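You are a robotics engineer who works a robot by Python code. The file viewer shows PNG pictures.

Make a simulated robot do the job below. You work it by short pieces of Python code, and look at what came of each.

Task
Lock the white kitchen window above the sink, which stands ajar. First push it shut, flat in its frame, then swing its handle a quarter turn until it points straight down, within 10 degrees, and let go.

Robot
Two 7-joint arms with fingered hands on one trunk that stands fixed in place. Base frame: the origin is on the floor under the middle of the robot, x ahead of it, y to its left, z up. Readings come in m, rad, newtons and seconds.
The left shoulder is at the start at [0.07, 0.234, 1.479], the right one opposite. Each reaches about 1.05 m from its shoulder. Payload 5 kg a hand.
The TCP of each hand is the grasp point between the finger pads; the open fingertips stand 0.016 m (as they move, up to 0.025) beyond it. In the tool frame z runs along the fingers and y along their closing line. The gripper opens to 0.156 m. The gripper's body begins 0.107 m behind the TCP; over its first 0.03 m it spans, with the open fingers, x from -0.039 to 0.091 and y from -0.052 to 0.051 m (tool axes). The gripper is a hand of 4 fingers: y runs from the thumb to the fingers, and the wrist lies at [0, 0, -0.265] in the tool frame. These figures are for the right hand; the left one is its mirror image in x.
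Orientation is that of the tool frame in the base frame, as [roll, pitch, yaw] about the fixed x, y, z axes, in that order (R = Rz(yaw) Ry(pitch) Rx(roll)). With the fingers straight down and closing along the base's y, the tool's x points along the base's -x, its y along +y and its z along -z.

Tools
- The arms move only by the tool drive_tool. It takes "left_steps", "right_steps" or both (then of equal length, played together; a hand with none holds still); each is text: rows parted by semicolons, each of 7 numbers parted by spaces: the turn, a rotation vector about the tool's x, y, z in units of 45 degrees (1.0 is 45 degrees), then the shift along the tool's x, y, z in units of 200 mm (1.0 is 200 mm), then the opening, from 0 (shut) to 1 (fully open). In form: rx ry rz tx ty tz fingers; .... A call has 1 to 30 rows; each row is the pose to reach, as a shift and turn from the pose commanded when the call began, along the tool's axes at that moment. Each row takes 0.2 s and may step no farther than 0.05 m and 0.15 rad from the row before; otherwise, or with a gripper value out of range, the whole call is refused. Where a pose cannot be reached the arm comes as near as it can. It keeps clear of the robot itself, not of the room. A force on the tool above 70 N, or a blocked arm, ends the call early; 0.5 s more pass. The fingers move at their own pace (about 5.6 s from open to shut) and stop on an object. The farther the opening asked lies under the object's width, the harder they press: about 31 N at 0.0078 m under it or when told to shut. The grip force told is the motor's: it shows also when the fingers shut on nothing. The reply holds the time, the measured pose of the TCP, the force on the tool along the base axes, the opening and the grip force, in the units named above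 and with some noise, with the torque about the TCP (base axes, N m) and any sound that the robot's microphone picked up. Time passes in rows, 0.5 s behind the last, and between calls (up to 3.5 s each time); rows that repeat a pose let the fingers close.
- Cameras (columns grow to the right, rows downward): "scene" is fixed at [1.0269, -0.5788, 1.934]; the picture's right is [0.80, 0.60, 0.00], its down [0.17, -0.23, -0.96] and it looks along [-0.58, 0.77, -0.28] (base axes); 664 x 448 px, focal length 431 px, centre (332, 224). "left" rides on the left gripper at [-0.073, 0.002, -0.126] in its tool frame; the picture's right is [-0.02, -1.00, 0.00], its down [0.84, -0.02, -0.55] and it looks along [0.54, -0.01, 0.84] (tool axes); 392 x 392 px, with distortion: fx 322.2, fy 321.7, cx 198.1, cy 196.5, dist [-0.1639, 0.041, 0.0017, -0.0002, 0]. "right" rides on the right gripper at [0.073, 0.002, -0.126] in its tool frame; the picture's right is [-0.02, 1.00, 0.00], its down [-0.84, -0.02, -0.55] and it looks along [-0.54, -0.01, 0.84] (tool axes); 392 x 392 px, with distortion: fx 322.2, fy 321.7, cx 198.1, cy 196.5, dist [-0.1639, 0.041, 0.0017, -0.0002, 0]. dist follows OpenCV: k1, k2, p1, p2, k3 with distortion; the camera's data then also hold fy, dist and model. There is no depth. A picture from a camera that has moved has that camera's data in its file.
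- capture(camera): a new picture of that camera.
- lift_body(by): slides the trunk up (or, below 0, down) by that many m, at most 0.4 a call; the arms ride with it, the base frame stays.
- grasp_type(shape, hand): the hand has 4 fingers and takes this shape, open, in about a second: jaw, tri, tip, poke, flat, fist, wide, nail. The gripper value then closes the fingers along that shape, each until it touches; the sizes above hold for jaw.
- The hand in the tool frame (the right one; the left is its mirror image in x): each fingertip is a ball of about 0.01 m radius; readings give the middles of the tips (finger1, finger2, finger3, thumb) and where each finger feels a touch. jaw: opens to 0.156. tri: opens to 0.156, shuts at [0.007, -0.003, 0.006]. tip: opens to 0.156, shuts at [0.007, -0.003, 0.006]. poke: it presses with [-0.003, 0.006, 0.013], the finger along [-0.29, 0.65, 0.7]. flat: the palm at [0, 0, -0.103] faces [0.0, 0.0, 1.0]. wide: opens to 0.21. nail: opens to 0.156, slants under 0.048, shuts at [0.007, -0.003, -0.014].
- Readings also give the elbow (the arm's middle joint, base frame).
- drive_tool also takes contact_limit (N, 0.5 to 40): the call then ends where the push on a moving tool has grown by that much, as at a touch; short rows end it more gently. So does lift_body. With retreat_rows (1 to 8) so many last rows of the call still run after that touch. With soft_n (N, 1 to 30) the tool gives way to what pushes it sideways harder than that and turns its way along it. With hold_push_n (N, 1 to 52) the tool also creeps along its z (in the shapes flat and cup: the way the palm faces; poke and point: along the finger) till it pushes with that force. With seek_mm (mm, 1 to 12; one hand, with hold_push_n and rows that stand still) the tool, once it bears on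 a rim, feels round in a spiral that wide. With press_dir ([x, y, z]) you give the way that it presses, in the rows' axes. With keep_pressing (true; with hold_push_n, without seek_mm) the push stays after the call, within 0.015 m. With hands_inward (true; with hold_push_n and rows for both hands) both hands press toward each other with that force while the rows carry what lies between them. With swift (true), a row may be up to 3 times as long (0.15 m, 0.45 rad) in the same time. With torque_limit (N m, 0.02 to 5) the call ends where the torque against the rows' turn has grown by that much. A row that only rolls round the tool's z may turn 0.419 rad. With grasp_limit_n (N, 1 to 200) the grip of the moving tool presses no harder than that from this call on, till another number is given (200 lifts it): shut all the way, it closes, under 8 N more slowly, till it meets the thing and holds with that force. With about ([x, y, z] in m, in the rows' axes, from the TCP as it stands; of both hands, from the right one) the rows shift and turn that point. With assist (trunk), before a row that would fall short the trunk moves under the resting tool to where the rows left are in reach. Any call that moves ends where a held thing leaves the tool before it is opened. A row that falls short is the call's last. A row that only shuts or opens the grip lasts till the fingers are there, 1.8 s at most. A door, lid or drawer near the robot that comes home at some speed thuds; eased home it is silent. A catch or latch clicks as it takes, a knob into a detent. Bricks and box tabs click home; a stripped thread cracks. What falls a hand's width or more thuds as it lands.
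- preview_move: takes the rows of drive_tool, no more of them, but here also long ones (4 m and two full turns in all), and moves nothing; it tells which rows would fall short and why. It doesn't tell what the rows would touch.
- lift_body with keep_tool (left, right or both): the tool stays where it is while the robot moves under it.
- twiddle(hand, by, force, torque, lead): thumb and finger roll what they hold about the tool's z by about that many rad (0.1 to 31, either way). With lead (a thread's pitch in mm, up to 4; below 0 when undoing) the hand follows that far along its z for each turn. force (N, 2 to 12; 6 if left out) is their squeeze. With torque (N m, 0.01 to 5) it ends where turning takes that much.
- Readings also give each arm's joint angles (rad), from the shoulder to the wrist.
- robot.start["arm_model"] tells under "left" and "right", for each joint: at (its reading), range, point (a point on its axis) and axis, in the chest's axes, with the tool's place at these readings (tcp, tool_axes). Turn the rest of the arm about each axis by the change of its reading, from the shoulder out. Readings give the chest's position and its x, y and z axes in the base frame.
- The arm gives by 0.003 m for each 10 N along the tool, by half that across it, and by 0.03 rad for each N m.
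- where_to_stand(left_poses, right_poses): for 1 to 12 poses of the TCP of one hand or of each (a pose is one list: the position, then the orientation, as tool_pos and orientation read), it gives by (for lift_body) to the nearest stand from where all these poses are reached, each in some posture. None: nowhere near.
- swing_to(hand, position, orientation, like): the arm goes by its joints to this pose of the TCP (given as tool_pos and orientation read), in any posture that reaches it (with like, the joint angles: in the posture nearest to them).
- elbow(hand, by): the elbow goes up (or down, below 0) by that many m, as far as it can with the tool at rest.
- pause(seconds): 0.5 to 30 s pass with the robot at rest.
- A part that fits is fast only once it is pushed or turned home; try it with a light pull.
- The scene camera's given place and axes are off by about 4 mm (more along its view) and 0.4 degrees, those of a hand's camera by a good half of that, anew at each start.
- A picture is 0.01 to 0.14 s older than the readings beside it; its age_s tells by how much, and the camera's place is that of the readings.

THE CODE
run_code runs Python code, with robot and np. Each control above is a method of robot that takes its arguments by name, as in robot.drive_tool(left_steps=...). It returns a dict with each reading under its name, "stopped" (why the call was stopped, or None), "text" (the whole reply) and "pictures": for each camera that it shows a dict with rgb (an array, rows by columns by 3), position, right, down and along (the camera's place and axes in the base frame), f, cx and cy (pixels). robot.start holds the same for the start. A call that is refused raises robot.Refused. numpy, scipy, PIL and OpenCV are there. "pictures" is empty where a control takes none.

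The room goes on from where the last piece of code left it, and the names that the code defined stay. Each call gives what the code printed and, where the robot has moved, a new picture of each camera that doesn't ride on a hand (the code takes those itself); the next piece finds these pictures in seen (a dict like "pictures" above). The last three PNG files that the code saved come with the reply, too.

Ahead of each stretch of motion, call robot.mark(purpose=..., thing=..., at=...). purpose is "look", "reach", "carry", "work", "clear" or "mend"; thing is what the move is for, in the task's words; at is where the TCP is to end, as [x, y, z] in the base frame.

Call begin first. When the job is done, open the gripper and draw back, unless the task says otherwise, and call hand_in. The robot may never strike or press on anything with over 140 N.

Request:
begin()

```text
The code runs in /workdir/runs/start0.
time: 0.0
left_tool_pos: [0.2163, 0.672, 1.5]
left_orientation: [3.142, 0.0, 3.141]
left_force: [-0.5, 0.5, -0.6]
left_torque: [0.01, 0.02, 0.02]
left_opening: 0.1557
left_grip_force: 0.2
left_shape: jaw
left_fingertips: [[-0.0216, 0.0885, 0.0059], [0.0213, 0.0878, 0.0059], [0.0219, -0.0882, 0.0059], [-0.0218, -0.0882, 0.0066]]
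left_joint angles: [1.866, 0.155, 0.972, 1.932, 1.072, 1.946, 2.438]
left_elbow: [0.3945, 0.314, 1.5945]
right_tool_pos: [0.3785, -0.2335, 1.3844]
right_orientation: [3.14, 0.0, 3.139]
right_force: [0.2, -0.4, -0.4]
right_torque: [-0.02, -0.01, -0.04]
right_opening: 0.1559
right_grip_force: 0.1
right_shape: jaw
right_fingertips: [[0.0224, 0.0873, 0.0055], [-0.0226, 0.0872, 0.0053], [-0.0221, -0.0871, 0.0058], [0.0218, -0.0872, 0.006]]
right_joint angles: [0.084, 2.033, 0.272, 2.258, -0.991, 1.534, 2.295]
right_elbow: [0.0868, -0.5437, 1.6434]
trunk travel left (down, up): [-0.865, 0.075]
chest position: [0.0014, 0.0004, 1.4796]
chest axes: [[1.0, 0.0, -0.0001], [0.0, 1.0, 0.0], [0.0001, 0.0, 1.0]]
at 0 s; pictures: scene
```

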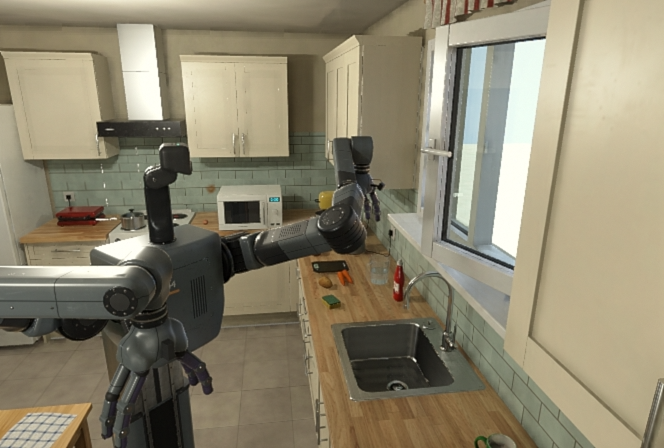

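```python
from PIL import Image
import cv2, json
s=robot.start
print(s.keys())
print(s['arm_model'])
pics={}
for c in ['scene','left','right']:
    r=robot.capture(camera=c)
    p=r['pictures'][c]
    pics[c]=p
    print(c,{k:v for k,v in p.items() if k!='rgb'})
Image.fromarray(pics['scene']['rgb']).crop((380,0,580,330)).resize((800,1320),Image.LANCZOS).save('a.png')
Image.fromarray(pics['left']['rgb']).resize((784,784),Image.LANCZOS).save('b.png')
Image.fromarray(pics['right']['rgb']).resize((784,784),Image.LANCZOS).save('c.png')
```

```text
dict_keys(['stopped', 'text', 'time', 'left_tool_pos', 'left_orientation', 'left_force', 'left_torque', 'left_opening', 'left_grip_force', 'left_shape', 'left_fingertips', 'left_joint angles', 'left_elbow', 'right_tool_pos', 'right_orientation', 'right_force', 'right_torque', 'right_opening', 'right_grip_force', 'right_shape', 'right_fingertips', 'right_joint angles', 'right_elbow', 'trunk travel left (down, up)', 'chest position', 'chest axes', 'pictures', 'arm_model'])
{'left': {'at': [1.86558, 0.15516, 0.97267, 1.93225, 1.07076, 1.94674, 2.43753], 'range': [[-1.15192, 2.96706], [-0.40143, 2.56563], [-2.56563, 2.56563], [0.03491, 2.51327], [-2.86234, 2.86234], [-2.00713, 2.00713], [-3.00197, 3.00197]], 'point': [[0.0698, 0.1569, 0.0001], [0.0698, 0.2335, 0.0001], [0.1695, 0.2498, 0.0304], [0.3927, 0.3146, 0.1175], [0.337, 0.4247, 0.1818], [0.2158, 0.6724, 0.2875], [0.2158, 0.6724, 0.2325]], 'axis': [[0.0, -1.0, 0.0], [-0.2907, 0.0, 0.9568], [-0.9453, -0.1545, -0.2872], [-0.1569, -0.5563, 0.816], [0.6017, -0.709, -0.3677], [-0.7625, -0.647, -0.0002], [0.0002, -0.0005, 1.0]], 'slides': [False, False, False, False, False, False, False], 'tcp': [0.2158, 0.6725, 0.0229], 'tool_axes': [[-1.0, 0.0004, 0.0002], [0.0004, 1.0, 0.0005], [-0.0002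, 0.0005, -1.0]]}, 'right': {'at': [0.0843, 2.03366, 0.27157, 2.25863, -0.99135, 1.53502, 2.29458], 'range': [[-1.15192, 2.96706], [-0.40143, 2.56563], [-2.56563, 2.56563], [0.03491, 2.51327], [-2.86234, 2.86234], [-2.00713, 2.00713], [-3.00197, 3.00197]], 'point': [[0.0698, -0.1571, 0.0001], [0.0698, -0.2337, 0.0001], [0.0659, -0.328, 0.047], [0.0875, -0.5442, 0.1669], [0.2075, -0.475, 0.1802], [0.3782, -0.2343, 0.1702], [0.3782, -0.2342, 0.1152]], 'axis': [[0.0, -1.0, 0.0], [-0.9964, 0.0, -0.0843], [-0.0376, -0.8948, 0.4449], [-0.34, 0.4301, 0.8363], [0.7499, 0.6606, -0.0349], [-0.661, 0.7504, 0.0001], [0.0006, 0.0007, -1.0]], 'slides': [False, False, False, False, False, False, False], 'tcp': [0.3783, -0.2341, -0.0945], 'tool_axes': [[-1.0, 0.0016, -0.0006], [0.0016, 1.0, 0.0007], [0.0006, 0.0007, -1.0]]}}
scene {'position': array([ 1.0269, -0.5788,  1.934 ]), 'right': array([0.7977, 0.6031, 0.    ]), 'down': array([ 0.1704, -0.2254, -0.9593]), 'along': array([-0.5785,  0.7652, -0.2825]), 'f': 430.7, 'cx': 332.0, 'cy': 224.0, 'age_s': 0.019}
left {'position': array([0.2888, 0.6737, 1.6278]), 'right': array([ 2.240e-02, -9.997e-01, -5.000e-04]), 'down': array([-0.8384, -0.0191,  0.5448]), 'along': array([-0.5446, -0.0119, -0.8387]), 'f': 322.2, 'cx': 198.1, 'cy': 196.5, 'fy': 321.7, 'dist': array([-0.1639,  0.041 ,  0.0017, -0.0002,  0.    ]), 'model': 'radial', 'age_s': 0.02}
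right {'position': array([ 0.3052, -0.2322,  1.5087]), 'right': array([ 2.570e-02,  9.997e-01, -1.000e-04]), 'down': array([ 0.8378, -0.0215,  0.5457]), 'along': array([ 0.5455, -0.0141, -0.8381]), 'f': 322.2, 'cx': 198.1, 'cy': 196.5, 'fy': 321.7, 'dist': array([-0.1639,  0.041 ,  0.0017, -0.0002,  0.    ]), 'model': 'radial', 'age_s': 0.043}
at 0 s; pictures: a.png, b.png, c.png
```

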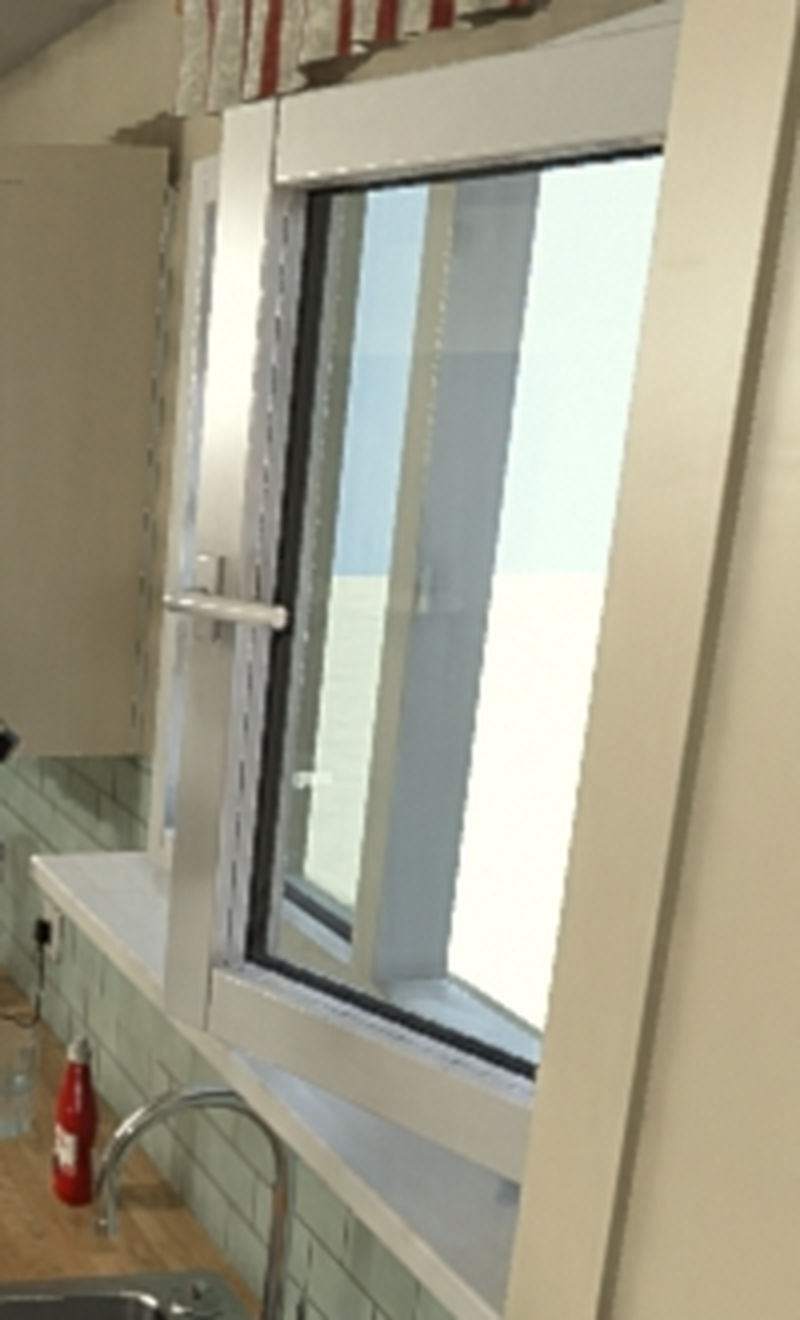

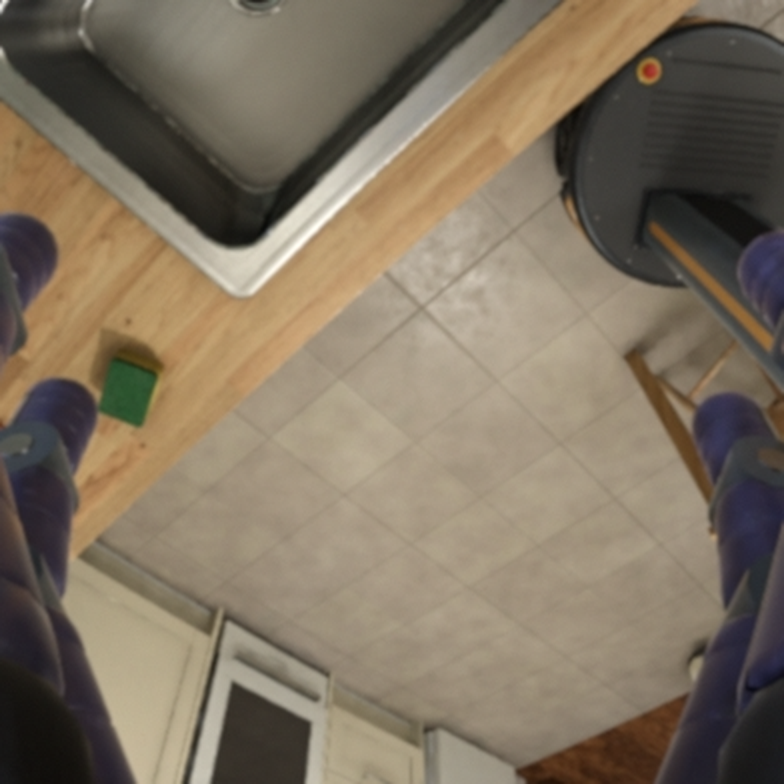

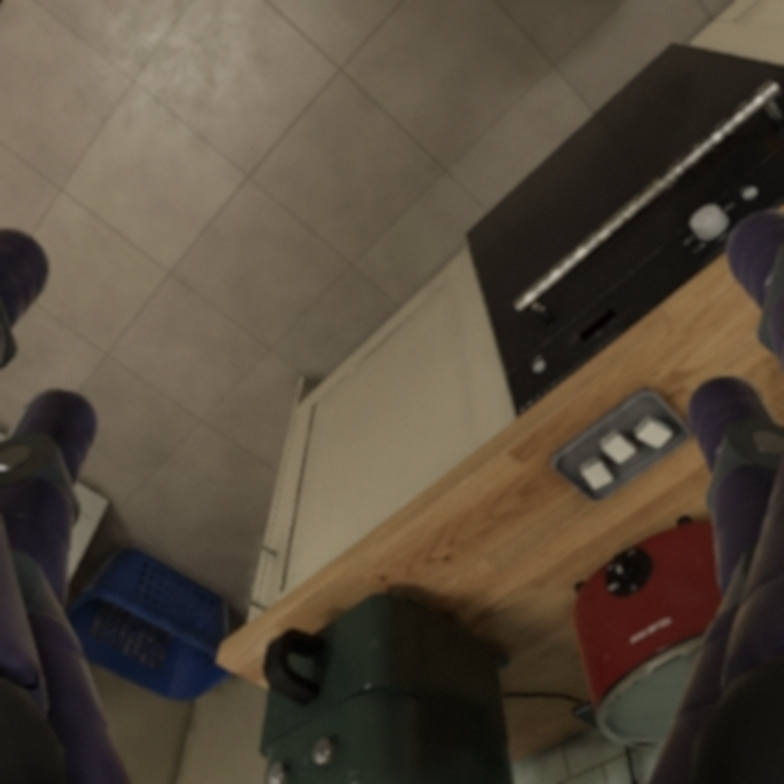

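```python
def avg(cam,n=8):
    a=[]
    for i in range(n):
        p=robot.capture(camera=cam)['pictures'][cam]; a.append(p['rgb'].astype(float))
    p=dict(p); p['rgb']=np.clip(np.mean(a,0),0,255).astype(np.uint8); return p
S0=avg('scene'); L0=avg('left')
from PIL import ImageDraw
def crop(p,box,k,fn,step=10,pts=None):
    im=Image.fromarray(p['rgb']).crop(box).resize(((box[2]-box[0])*k,(box[3]-box[1])*k),Image.BICUBIC)
    d=ImageDraw.Draw(im)
    for x in range((box[0]//step+1)*step,box[2],step):
        X=(x-box[0]+.5)*k; d.line([(X,0),(X,8)],fill=(255,0,0)); d.text((X+2,8),str(x),fill=(255,0,0))
    for y in range((box[1]//step+1)*step,box[3],step):
        Y=(y-box[1]+.5)*k; d.line([(0,Y),(8,Y)],fill=(255,0,0)); d.text((10,Y-4),str(y),fill=(255,0,0))
    if pts is not None:
        for (x,y) in pts:
            X=(x-box[0]+.5)*k;Y=(y-box[1]+.5)*k
            d.ellipse([X-2,Y-2,X+2,Y+2],outline=(255,0,255))
    im.save(fn)
crop(S0,(0,0,664,448),2,'a.png',50)
crop(S0,(280,190,540,448),5,'b.png',20)
crop(S0,(400,120,480,190),14,'c.png',10)
```

```text
at 0 s; pictures: a.png, b.png, c.png
```

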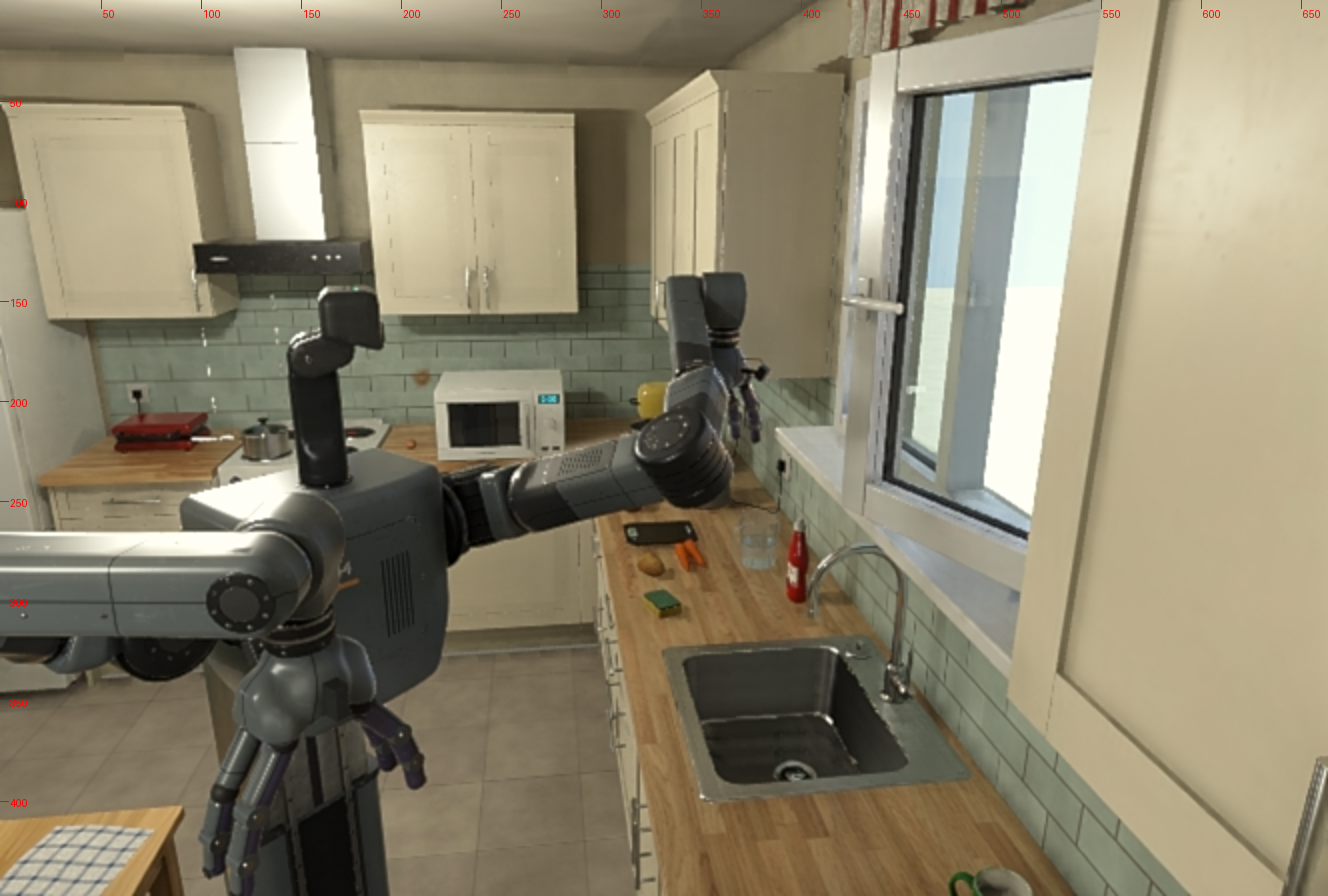

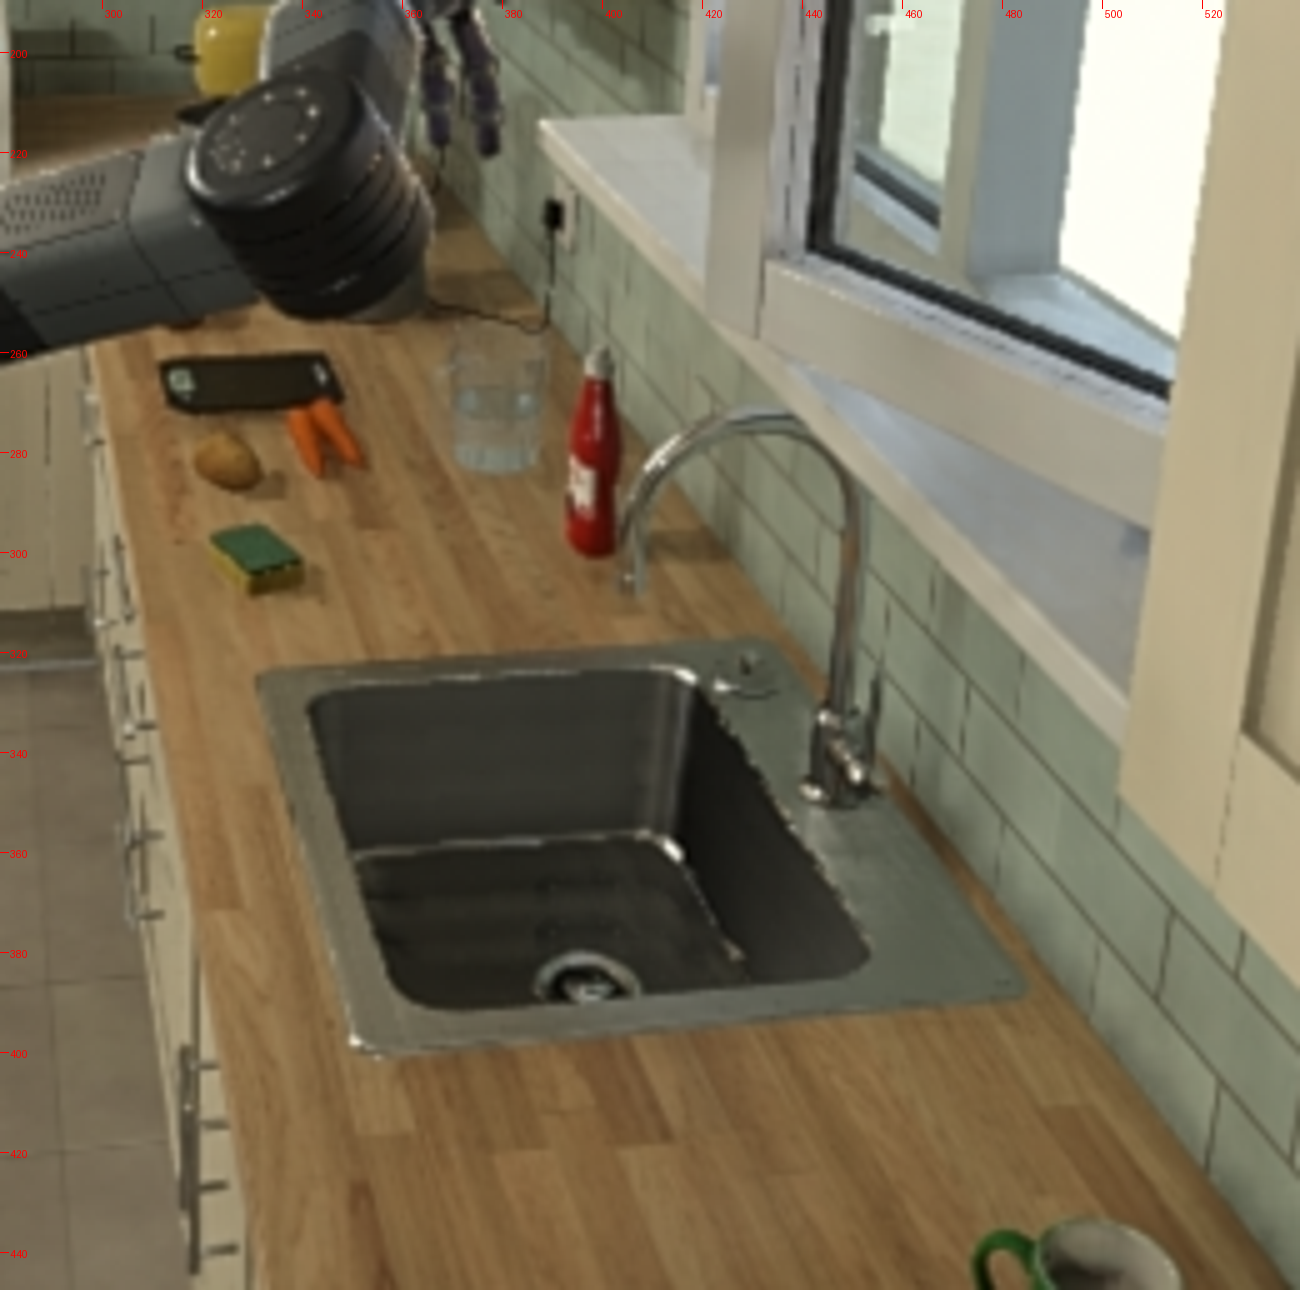

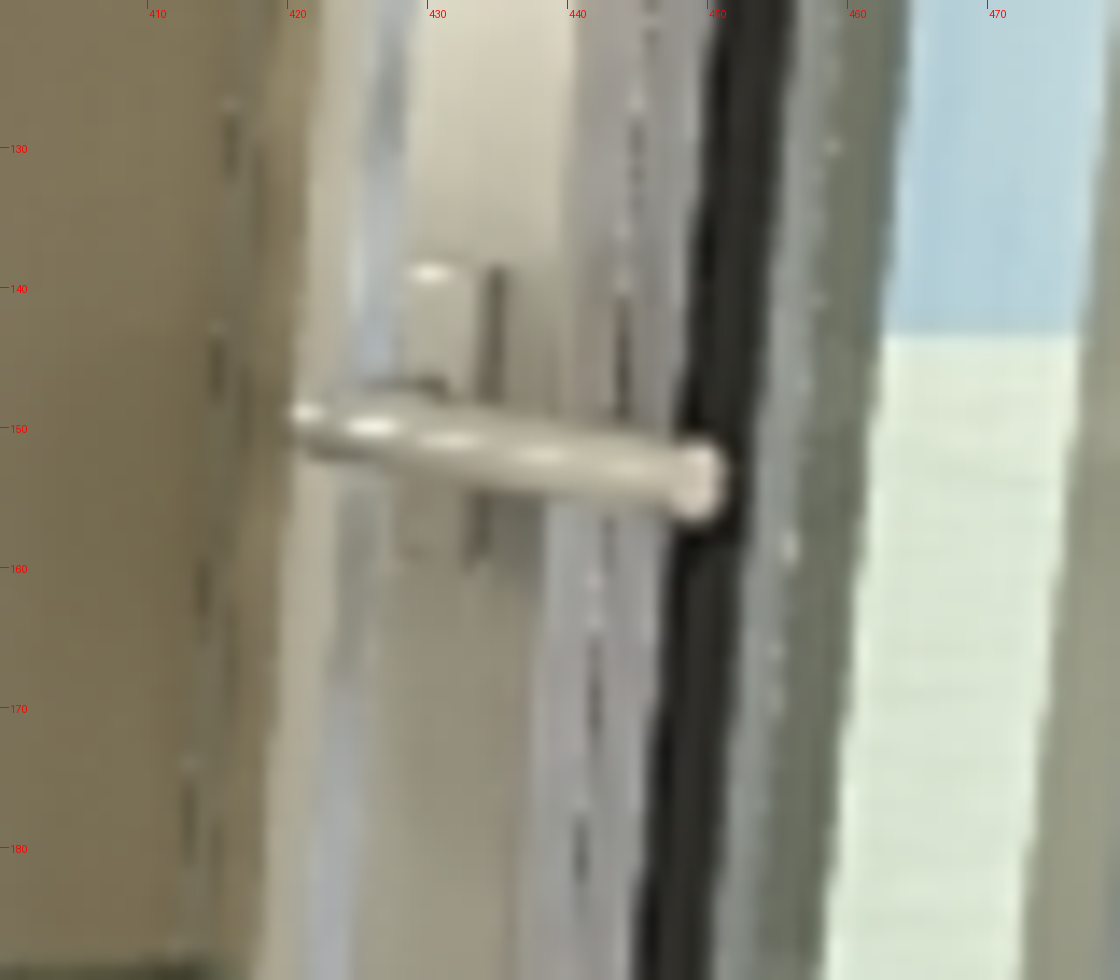

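```python
def ray(p,u,v):
    if 'dist' in p:
        K=np.array([[p['f'],0,p['cx']],[0,p['fy'],p['cy']],[0,0,1]])
        x,y=cv2.undistortPointsIter(np.array([[[u,v]]],float),K,np.array(p['dist']),None,None,(3,100,1e-9))[0,0]
    else:
        x=(u-p['cx'])/p['f']; y=(v-p['cy'])/p['f']
    d=x*p['right']+y*p['down']+p['along']; return d/np.linalg.norm(d)
def proj(p,X):
    X=np.atleast_2d(X)-p['position']
    c=np.stack([X@p['right'],X@p['down'],X@p['along']],1)
    if 'dist' in p:
        K=np.array([[p['f'],0,p['cx']],[0,p['fy'],p['cy']],[0,0,1]])
        return cv2.projectPoints(c,np.zeros(3),np.zeros(3),K,np.array(p['dist']))[0][:,0]
    return np.stack([p['cx']+p['f']*c[:,0]/c[:,2],p['cy']+p['f']*c[:,1]/c[:,2]],1)
def tri(obs):
    A=np.zeros((3,3));b=np.zeros(3)
    for p,u,v in obs:
        d=ray(p,u,v);M=np.eye(3)-np.outer(d,d);A+=M;b+=M@p['position']
    X=np.linalg.solve(A,b)
    return X,[np.round(proj(p,X)[0]-[u,v],1) for p,u,v in obs]
def hit(p,u,v,n,c):
    d=ray(p,u,v);n=np.array(n,float);t=(c-n@p['position'])/(n@d);return p['position']+t*d
np.set_printoptions(precision=4,suppress=True)
print(tri([(S0,330.5,324),(L0,121.5,150)]))
print(tri([(S0,330.5,299),(L0,63.5,196)]))
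def hdir(p,a,b):
    n=np.cross(ray(p,*a),ray(p,*b));d=np.cross(n,[0,0,1]);d/=np.linalg.norm(d);return d,np.degrees(np.arctan2(d[1],d[0]))
B=lambda x,y:(280+x/5-.5,190+y/5-.5)
print('counter front',hdir(S0,B(92,345),B(268,1285)))
print('wall',hdir(S0,B(450,190),B(1295,1280)))
print('sill',hdir(S0,B(540,122),B(1125,700)))
print('sash bottom',hdir(S0,B(705,315),B(1150,530)))
print('sash gasket bottom',hdir(S0,B(808,250),B(1168,400)))
print('sash gasket top',hdir(S0,(915/2,95/2),(1090/2,74/2)))
print('sash top',hdir(S0,(872/2,53/2),(1095/2,10/2)))
print('left counter',hdir(L0,(70/2,560/2),(697/2,3/2)))
for z in [0.9,0.92]:
    print([hit(S0,*B(*q),[0,0,1],z) for q in [(92,345),(268,1285),(450,190),(1295,1280)]])
crop(S0,(400,0,570,130),7,'a.png',10)
crop(S0,(380,190,540,340),7,'b.png',10)
```

```text
(array([-0.0499,  0.8488,  0.9195]), [array([1.9, 0.7]), array([1.9, 3.5])])
(array([-0.1713,  1.0102,  0.9463]), [array([2. , 0.8]), array([2. , 3.7])])
counter front (array([-0.7101,  0.7041,  0.    ]), np.float64(135.2406502391282))
wall (array([-0.7089,  0.7053,  0.    ]), np.float64(135.1445996487354))
sill (array([-0.7075,  0.7067,  0.    ]), np.float64(135.03312455797325))
sash bottom (array([-0.9027,  0.4302,  0.    ]), np.float64(154.51775531364677))
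sash gasket bottom (array([-0.9023,  0.431 ,  0.    ]), np.float64(154.46712672405081))
sash gasket top (array([ 0.9385, -0.3453,  0.    ]), np.float64(-20.19786317420534))
sash top (array([ 0.9232, -0.3843,  0.    ]), np.float64(-22.599730277903802))
left counter (array([-0.7035,  0.7107,  0.    ]), np.float64(134.70496301234985))
[array([-0.7802,  1.4337,  0.9   ]), array([0.3778, 0.2854, 0.9   ]), array([-0.7813,  2.3273,  0.9   ]), array([0.8824, 0.6719, 0.9   ])]
[array([-0.7452,  1.3948,  0.92  ]), array([0.3904, 0.2687, 0.92  ]), array([-0.7464,  2.2711,  0.92  ]), array([0.8852, 0.6477, 0.92  ])]
at 0 s; pictures: a.png, b.png
```

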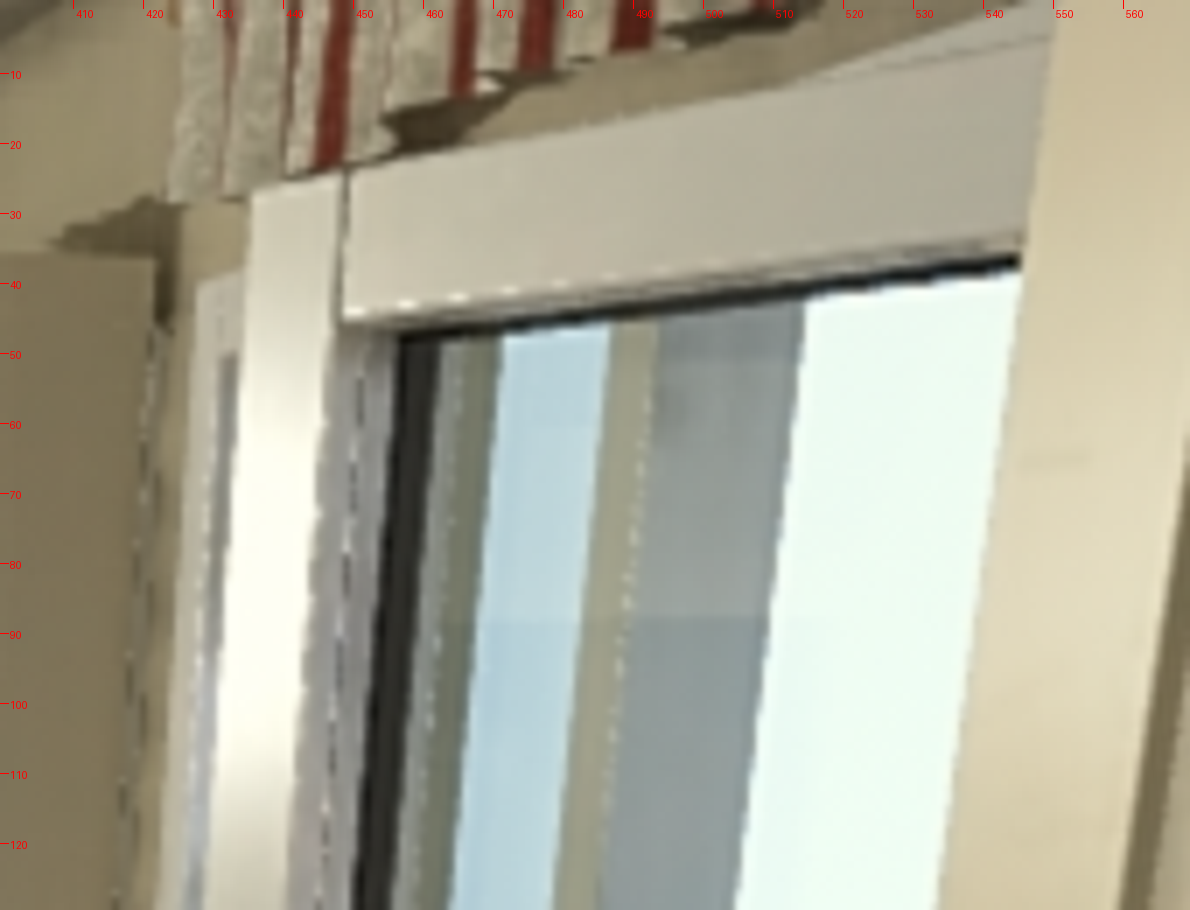

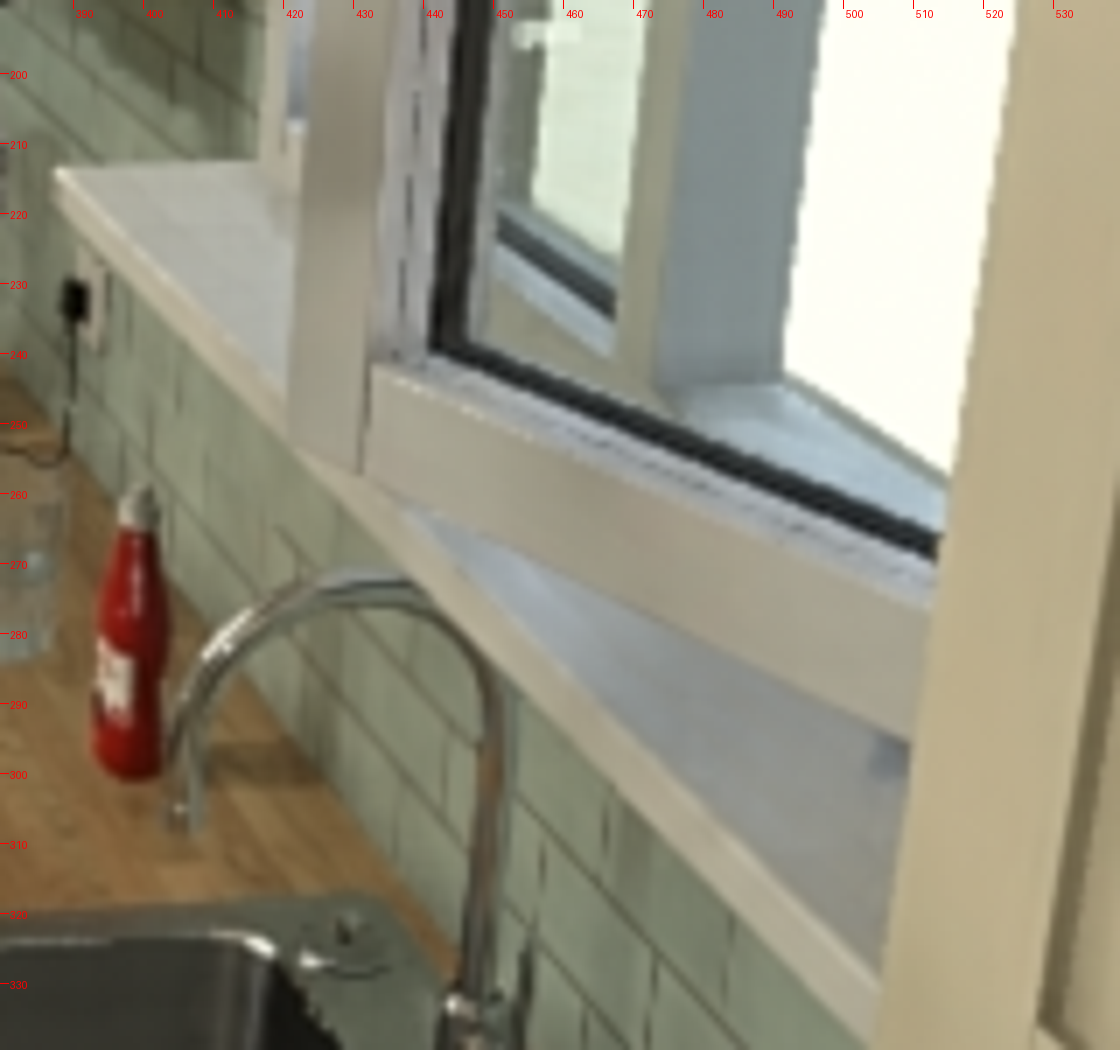

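```python
N=np.array([1,1,0])/2**.5; Sx=np.array([-1,1,0])/2**.5; Z=np.array([0,0,1.])
RM=np.stack([N,Sx,Z])  # base->room
room=lambda X: RM@np.array(X); base=lambda X: RM.T@np.array(X)
print('cam',room(S0['position']))
for nm,q in [('L sh',[0.07,.234,1.479]),('R sh',[0.07,-.234,1.479]),('Ltcp',s['left_tool_pos']),('Rtcp',s['right_tool_pos']),('Lel',s['left_elbow'])]: print(nm,room(q))
for w in [1.085,1.1]:
    print('wall',w)
    for nm,q in [('frame BL',(416.3,212.3)),('frame TL',(427.5,40)),('cab L bottom',(416,188)),('cab L top',(421.5,36)),('mull bottom',(473,244.5)),('frame top',(515,11)),('frame top2',(545,0.5))]:
        print(nm,room(hit(S0,*q,N,w)))
    zs=room(hit(S0,416.3,212.3,N,w))[2]
    print('sill front',room(hit(S0,387,213.5,Z,zs)),room(hit(S0,505,331,Z,zs)))
    for dz in [0.01,0.03,0.05]:
        a=room(hit(S0,420.3,252.7,Z,zs+dz));b=room(hit(S0,509,295.5,Z,zs+dz))
        print(dz,'sash bottom',a,b)
        d=np.linalg.norm((base(a)-S0['position'])[:2])
        for nm,q in [('top',(435,27)),('plate',(432,149.5))]:
            r=ray(S0,*q);print('  ',nm,room(S0['position']+r*d/np.linalg.norm(r[:2])))
print('tap',room(hit(S0,445,349,Z,.92)),'sink',room(hit(S0,330.5,324,Z,.92)),room(hit(S0,350,401,Z,.92)))
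print('right cab corner',room(hit(S0,503,348,N,0.76)),room(hit(S0,503,348,N,0.74)))
print('left cab corner',room(hit(S0,355,36,N,0.74)))
```

```text
cam [ 0.3169 -1.1354  1.934 ]
L sh [0.215 0.116 1.479]
R sh [-0.116 -0.215  1.479]
Ltcp [0.6281 0.3222 1.5   ]
Rtcp [ 0.1025 -0.4327  1.3844]
Lel [ 0.501  -0.0569  1.5945]
wall 1.085
frame BL [1.085  1.0515 1.3315]
frame TL [1.085  1.0322 2.1996]
cab L bottom [1.085  1.0786 1.4608]
cab L top [1.085  1.1241 2.2289]
mull bottom [1.085  0.372  1.3793]
frame top [1.085  0.2476 2.1917]
frame top2 [1.085  0.0937 2.1916]
sill front [0.9201 1.0489 1.3315] [ 0.9187 -0.1806  1.3315]
0.01 sash bottom [0.8855 0.4095 1.3415] [1.0312 0.0008 1.3415]
   top [0.888  0.4086 2.1648]
   plate [0.9036 0.4027 1.7485]
0.03 sash bottom [0.8663 0.3574 1.3615] [ 1.0071 -0.0375  1.3615]
   top [0.8688 0.3565 2.1571]
   plate [0.8838 0.3508 1.7548]
0.05 sash bottom [0.8471 0.3052 1.3815] [ 0.983  -0.0759  1.3815]
   top [0.8495 0.3043 2.1493]
   plate [0.864  0.2989 1.761 ]
wall 1.1
frame BL [1.1    1.0942 1.3197]
frame TL [1.1    1.0746 2.2048]
cab L bottom [1.1    1.1219 1.4516]
cab L top [1.1    1.1682 2.2347]
mull bottom [1.1    0.4014 1.3685]
frame top [1.1    0.2747 2.1967]
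frame top2 [1.1    0.1177 2.1966]
sill front [0.9319 1.0916 1.3197] [ 0.9304 -0.162   1.3197]
0.01 sash bottom [0.8968 0.4402 1.3297] [1.0454 0.0234 1.3297]
   top [0.8994 0.4392 2.1694]
   plate [0.9152 0.4333 1.7448]
0.03 sash bottom [0.8776 0.388  1.3497] [ 1.0213 -0.015   1.3497]
   top [0.8801 0.3871 2.1616]
   plate [0.8954 0.3814 1.7511]
0.05 sash bottom [0.8584 0.3359 1.3697] [ 0.9972 -0.0533  1.3697]
   top [0.8608 0.335  2.1538]
   plate [0.8756 0.3294 1.7574]
tap [1.0049 0.3701 0.92  ] sink [0.5568 0.6421 0.92  ] [0.5527 0.1073 0.92  ]
right cab corner [ 0.76   -0.4329  1.4524] [ 0.74   -0.4646  1.4741]
left cab corner [0.74   1.0967 2.2195]
at 0 s; pictures: none, as the robot has not moved
```

```python
from scipy.spatial.transform import Rotation as Rot, Slerp
from scipy.optimize import least_squares
AM=s['arm_model']['left']; q0=np.array(AM['at']); rng=np.array(AM['range'])
PT=np.array(AM['point']);AX=np.array(AM['axis']);chest=np.array(s['chest position'])
def fk(q,ch=None):
    ch=chest if ch is None else ch
    R=np.eye(3);t=np.zeros(3);pts=[]
    for i in range(7):
        pts.append(R@PT[i]+t+ch)
        Ri=Rot.from_rotvec(AX[i]/np.linalg.norm(AX[i])*(q[i]-q0[i])).as_matrix()
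        t=R@(PT[i]-Ri@PT[i])+t;R=R@Ri
    return R@np.array(AM['tcp'])+t+ch,R@np.array(AM['tool_axes']).T,np.array(pts)
def ik(p,R,qi,ch=None,w=0.01):
    def f(q):
        a,b,_=fk(q,ch);return np.r_[(a-p)*3,Rot.from_matrix(b@R.T).as_rotvec(),w*(q-qi)]
    r=least_squares(f,np.clip(qi,rng[:,0]+.031,rng[:,1]-.031),bounds=(rng[:,0]+.03,rng[:,1]-.03))
    return r.x,np.linalg.norm(r.fun[:6])
def toolR(ajar,roll):
    # roll 0: y up
    R=np.stack([Sx,Z,N],1)
    return Rot.from_rotvec(Z*np.radians(ajar)).as_matrix()@R@Rot.from_rotvec([0,0,np.radians(roll)]).as_matrix()
def interp(p0,R0,p1,R1,n):
    rv=Rot.from_matrix(R0.T@R1).as_rotvec()
    return [(p0+(p1-p0)*t,R0@Rot.from_rotvec(rv*t).as_matrix()) for t in np.linspace(0,1,n+1)[1:]]
def rows(pc,Rc,poses,op):
    out=[]
    if np.isscalar(op): op=[op]*len(poses)
    for (p,R),o in zip(poses,op):
        rv=Rot.from_matrix(Rc.T@R).as_rotvec()/(np.pi/4);t=Rc.T@(p-pc)/.2
        out.append(' '.join('%.5f'%x for x in [*rv,*t,o]))
    return '; '.join(out)
Pc=np.array(s['left_tool_pos']);Rc=Rot.from_euler('xyz',s['left_orientation']).as_matrix()
for roll in [0,180]:
    keys=[(Pc,Rc),(base([.71,.22,1.755]),toolR(21,roll)),(base([.85,.27,1.755]),toolR(21,roll)),(base([1.01,.31,1.755]),toolR(0,roll)),(base([1.01,.37,1.695]),toolR(0,roll+90)),(base([.88,.37,1.695]),toolR(0,roll+90))]
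    print('roll',roll,np.degrees(Rot.from_matrix(Rc.T@keys[1][1]).magnitude()))
    q=q0.copy()
    for a,b in zip(keys[:-1],keys[1:]):
        for i,(p,R) in enumerate(interp(*a,*b,12)):
            q,e=ik(p,R,q)
            if i%4==3: print(q.round(2),round(e,4),room(fk(q)[2][3]).round(2))
    print(robot.preview_move(left_steps=rows(Pc,Rc,keys[1:],1))['text'])
```

```text
roll 0 92.49295877408747
[ 1.78 -0.09  0.79  2.17  1.34  1.74  2.4 ] 0.0 [ 0.45 -0.13  1.58]
[ 1.63 -0.26  0.7   2.37  1.71  1.48  2.33] 0.0 [ 0.41 -0.18  1.53]
[ 1.45 -0.31  0.76  2.47  2.31  1.2   2.17] 0.0001 [ 0.4  -0.19  1.46]
[ 1.48 -0.23  0.85  2.36  2.4   1.15  2.17] 0.0 [ 0.42 -0.17  1.47]
[ 1.5  -0.15  0.93  2.24  2.47  1.1   2.17] 0.0 [ 0.45 -0.15  1.48]
[ 1.53 -0.07  0.99  2.11  2.52  1.04  2.18] 0.0 [ 0.47 -0.13  1.48]
[1.59 0.06 1.06 1.94 2.66 1.09 2.1 ] 0.0 [ 0.5 -0.1  1.5]
[1.66 0.19 1.13 1.74 2.77 1.12 2.02] 0.0 [ 0.52 -0.06  1.52]
[1.74 0.33 1.18 1.51 2.83 1.14 1.95] 0.0 [ 0.54 -0.01  1.55]
[1.78 0.34 1.25 1.51 2.83 1.14 1.33] 0.0001 [ 0.54 -0.    1.56]
[1.82 0.35 1.31 1.52 2.83 1.14 0.72] 0.0001 [0.54 0.   1.57]
[1.85 0.37 1.37 1.51 2.83 1.14 0.12] 0.0001 [0.54 0.01 1.57]
[1.85 0.31 1.35 1.66 2.83 1.23 0.11] 0.0 [ 0.53 -0.01  1.58]
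[1.84 0.26 1.33 1.8  2.82 1.33 0.1 ] 0.0 [ 0.53 -0.02  1.58]
[1.84 0.23 1.3  1.92 2.81 1.42 0.09] 0.0 [ 0.52 -0.03  1.58]
every row is in reach
left fingertips at the last pose, as now bent (base frame): [[0.427, 0.826, 1.675], [0.427, 0.826, 1.719], [0.302, 0.951, 1.719], [0.302, 0.951, 1.675]]
roll 180 163.11223047614962
[2.25 0.1  1.   2.13 1.32 1.98 2.97] 0.1729 [ 0.44 -0.02  1.71]
[ 2.94 -0.28  1.91  2.48  2.52  0.9   2.97] 0.5317 [0.23 0.01 1.82]
[ 2.94 -0.28  1.9   2.46  2.83  1.04  2.97] 0.8383 [0.22 0.01 1.82]
[ 2.94 -0.19  1.94  2.31  2.83  0.93  2.97] 0.8018 [0.25 0.03 1.82]
[ 2.94 -0.09  1.98  2.14  2.83  0.81  2.97] 0.7619 [0.28 0.05 1.82]
[2.94 0.03 2.03 1.94 2.83 0.67 2.97] 0.7167 [0.3  0.08 1.82]
[2.94 0.23 2.14 1.68 2.83 0.54 2.97] 0.6198 [0.35 0.13 1.81]
[ 2.94  0.54  2.42  1.05  2.83 -0.07  2.97] 0.4955 [0.41 0.2  1.76]
[ 2.94  0.64  2.54  0.93  2.83 -0.14  2.97] 0.342 [0.43 0.22 1.74]
[2.94 0.28 2.16 1.56 2.76 0.4  2.97] 0.1036 [0.36 0.14 1.8 ]
[2.89 0.3  2.   1.59 2.38 0.56 2.89] 0.0 [0.37 0.14 1.79]
[2.72 0.3  1.88 1.58 2.41 0.72 2.52] 0.0 [0.41 0.11 1.77]
[2.76 0.21 1.84 1.73 2.41 0.77 2.5 ] 0.0 [0.38 0.09 1.79]
[2.81 0.12 1.8  1.86 2.39 0.82 2.48] 0.0 [0.35 0.08 1.8 ]
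[2.85 0.04 1.76 1.99 2.36 0.87 2.47] 0.0 [0.32 0.07 1.81]
left hand would fall short: row 1, 2, 3, 4, 5 (row 1: joint 6, 7 at its end (1 is at the shoulder); short by 0.215 m and 2.129 rad; another posture of the arm reaches the last pose; with assist the robot looks for a place from which the rows are in reach)
left fingertips at the last pose, as now bent (base frame): [[0.302, 0.951, 1.719], [0.302, 0.951, 1.675], [0.427, 0.826, 1.675], [0.427, 0.826, 1.719]]
at 0 s; pictures: scene
```

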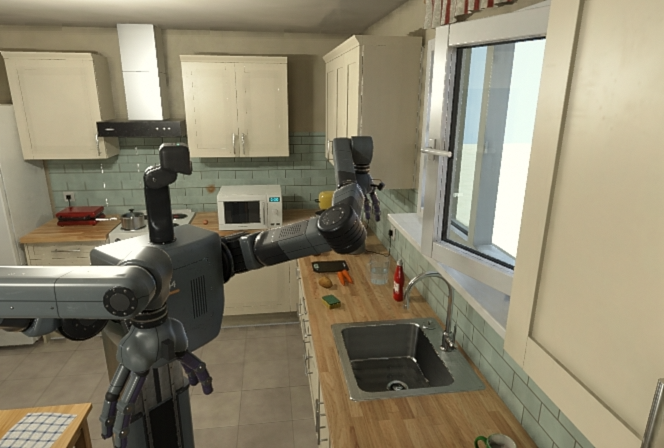

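```python
def ease(n,k=3):
    v=np.minimum(np.minimum(np.arange(1,n+1),np.arange(n,0,-1))/(k+1),1.);c=np.cumsum(v);return c/c[-1]
def path(p0,R0,p1,R1,n,k=3):
    rv=Rot.from_matrix(R0.T@R1).as_rotvec()
    return [(p0+(p1-p0)*t,R0@Rot.from_rotvec(rv*t).as_matrix()) for t in ease(n,k)]
P1=base([.72,.225,1.755]);R1=toolR(21,0)
robot.mark(purpose='reach',thing='window handle',at=P1.tolist())
ps=path(Pc,Rc,P1,R1,16)
r=robot.drive_tool(left_steps=rows(Pc,Rc,ps,list(np.linspace(1,.5,17)[1:])))
print(r['text']);Pc,Rc=P1,R1
L1=avg('left');S1=avg('scene')
crop(L1,(0,0,392,392),3,'a.png',20)
```

```text
time: 3.7
left_tool_pos: [0.3508, 0.6684, 1.7579]
left_orientation: [1.571, -0.001, 2.721]
left_force: [0.5, -0.5, 0.2]
left_torque: [0.01, -0.02, -0.01]
left_opening: 0.0769
left_grip_force: 0.1
left_shape: jaw
left_fingertips: [[-0.0225, 0.0479, 0.0058], [0.0216, 0.0481, 0.0057], [0.0219, -0.0479, 0.0063], [-0.022, -0.0477, 0.0063]]
left_joint angles: [1.363, -0.145, 0.724, 2.433, 2.386, 1.312, 2.264]
left_elbow: [0.4146, 0.2023, 1.4331]
right_tool_pos: [0.3787, -0.2335, 1.3842]
right_orientation: [3.14, 0.0, 3.139]
right_force: [0.5, 0.6, 0.2]
right_torque: [-0.02, -0.02, -0.01]
right_opening: 0.1559
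right_grip_force: 0.1
right_shape: jaw
right_fingertips: [[0.0224, 0.0873, 0.0055], [-0.0226, 0.0872, 0.0053], [-0.0221, -0.0871, 0.0058], [0.0218, -0.0872, 0.006]]
right_joint angles: [0.086, 2.035, 0.272, 2.257, -0.99, 1.536, 2.293]
right_elbow: [0.0875, -0.545, 1.6433]
left joints allow a turn about the tool's z of: [5.76, -0.873]
trunk travel left (down, up): [-0.865, 0.075]
chest position: [0.0005, 0.0002, 1.4776]
chest axes: [[1.0, 0.0, -0.0001], [0.0, 1.0, 0.0], [0.0001, 0.0, 1.0]]
at 4 s; pictures: scene, a.png
```

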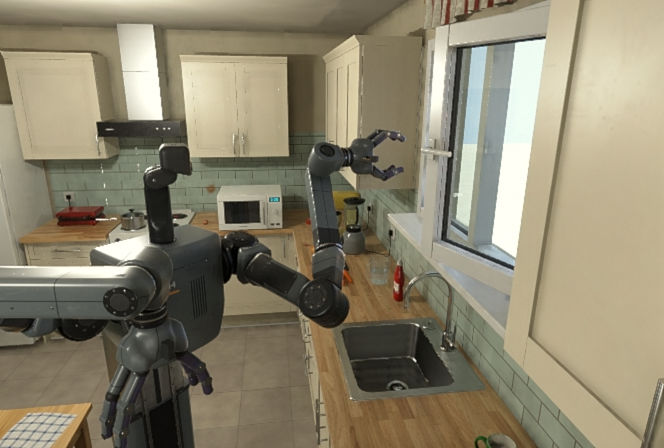

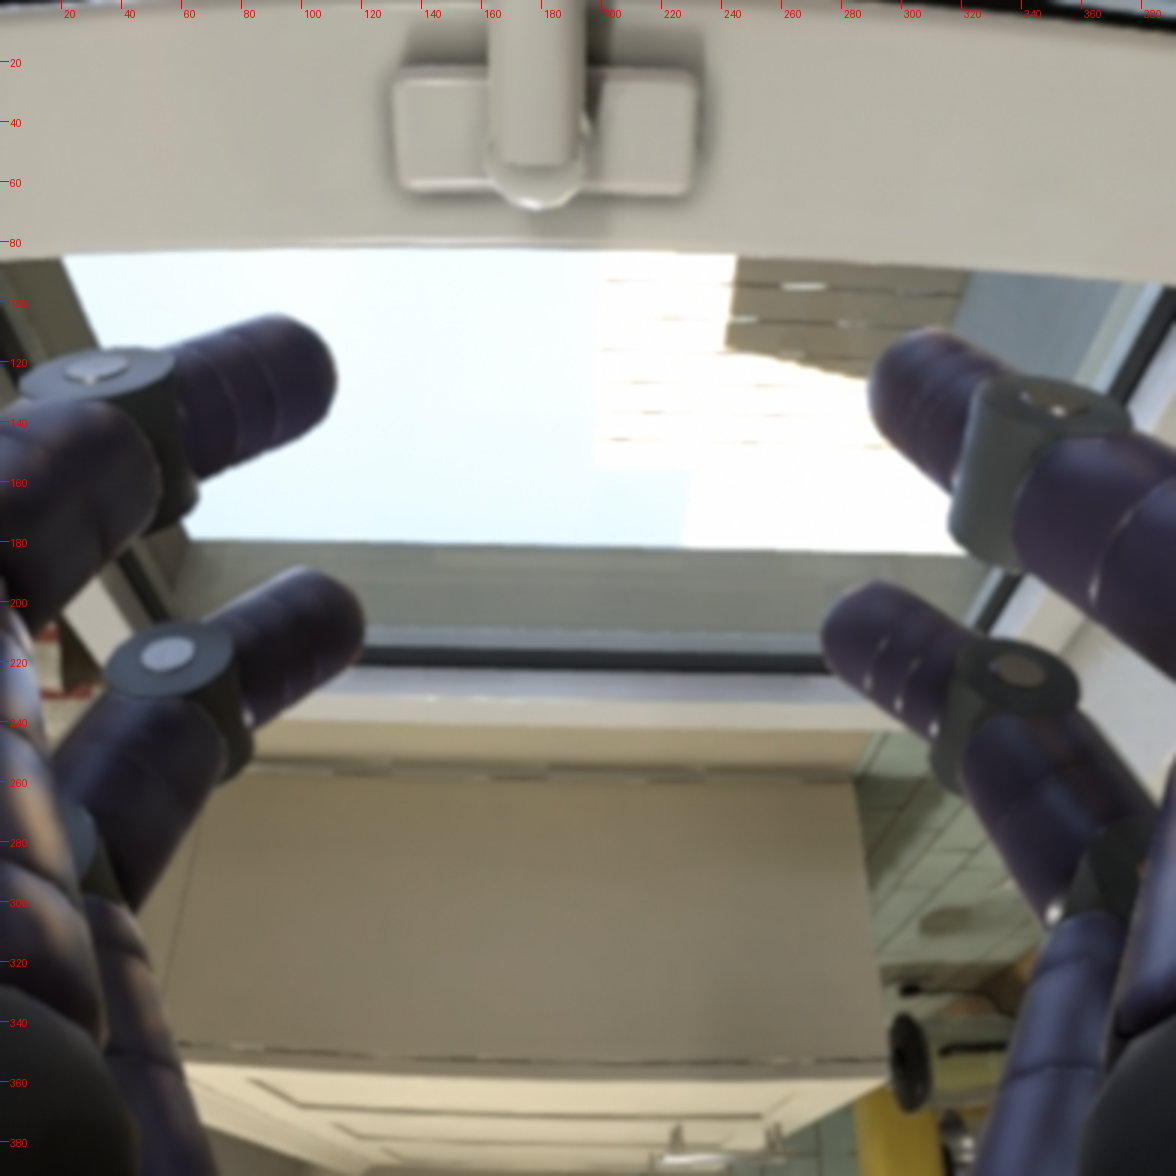

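```python
print(room(L1['position']))
for nm,a,b in [('plate TL',(428.6,138.5),(132.5,62)),('plate TR',(434,138.6),(130.5,25)),('plate BR',(432.6,160.3),(231.5,26)),('plate BL',(427.4,159),(229,64)),('neck end',(420.3,149.3),(178,69))]:
    X,e=tri([(S1,*a),(L1,*b)]);print(nm,room(X),e)
crop(L1,(110,0,260,100),8,'a.png',10)
tips=[np.array(r['left_tool_pos'])+Rot.from_euler('xyz',r['left_orientation']).as_matrix()@np.array(t) for t in r['left_fingertips']]
crop(S1,(370,120,470,190),12,'b.png',10,proj(S1,np.array(tips)))
crop(L1,(0,0,392,392),2,'c.png',20,proj(L1,np.array(tips)))
```

```text
[0.6269 0.1113 1.7583]
plate TL [0.824  0.2288 1.8036] [array([0.2, 0.4]), array([-2.2,  0.8])]
plate TR [0.8341 0.2072 1.8045] [array([0.2, 0.6]), array([-3.2,  1.1])]
plate BR [0.8327 0.2054 1.737 ] [array([0. , 0.1]), array([-0.7,  0. ])]
plate BL [0.8233 0.2281 1.7378] [array([0. , 0.3]), array([-1.5,  0.1])]
neck end [0.7927 0.2145 1.7708] [array([0.1, 0.5]), array([-2.8,  0.6])]
at 4 s; pictures: a.png, b.png, c.png
```

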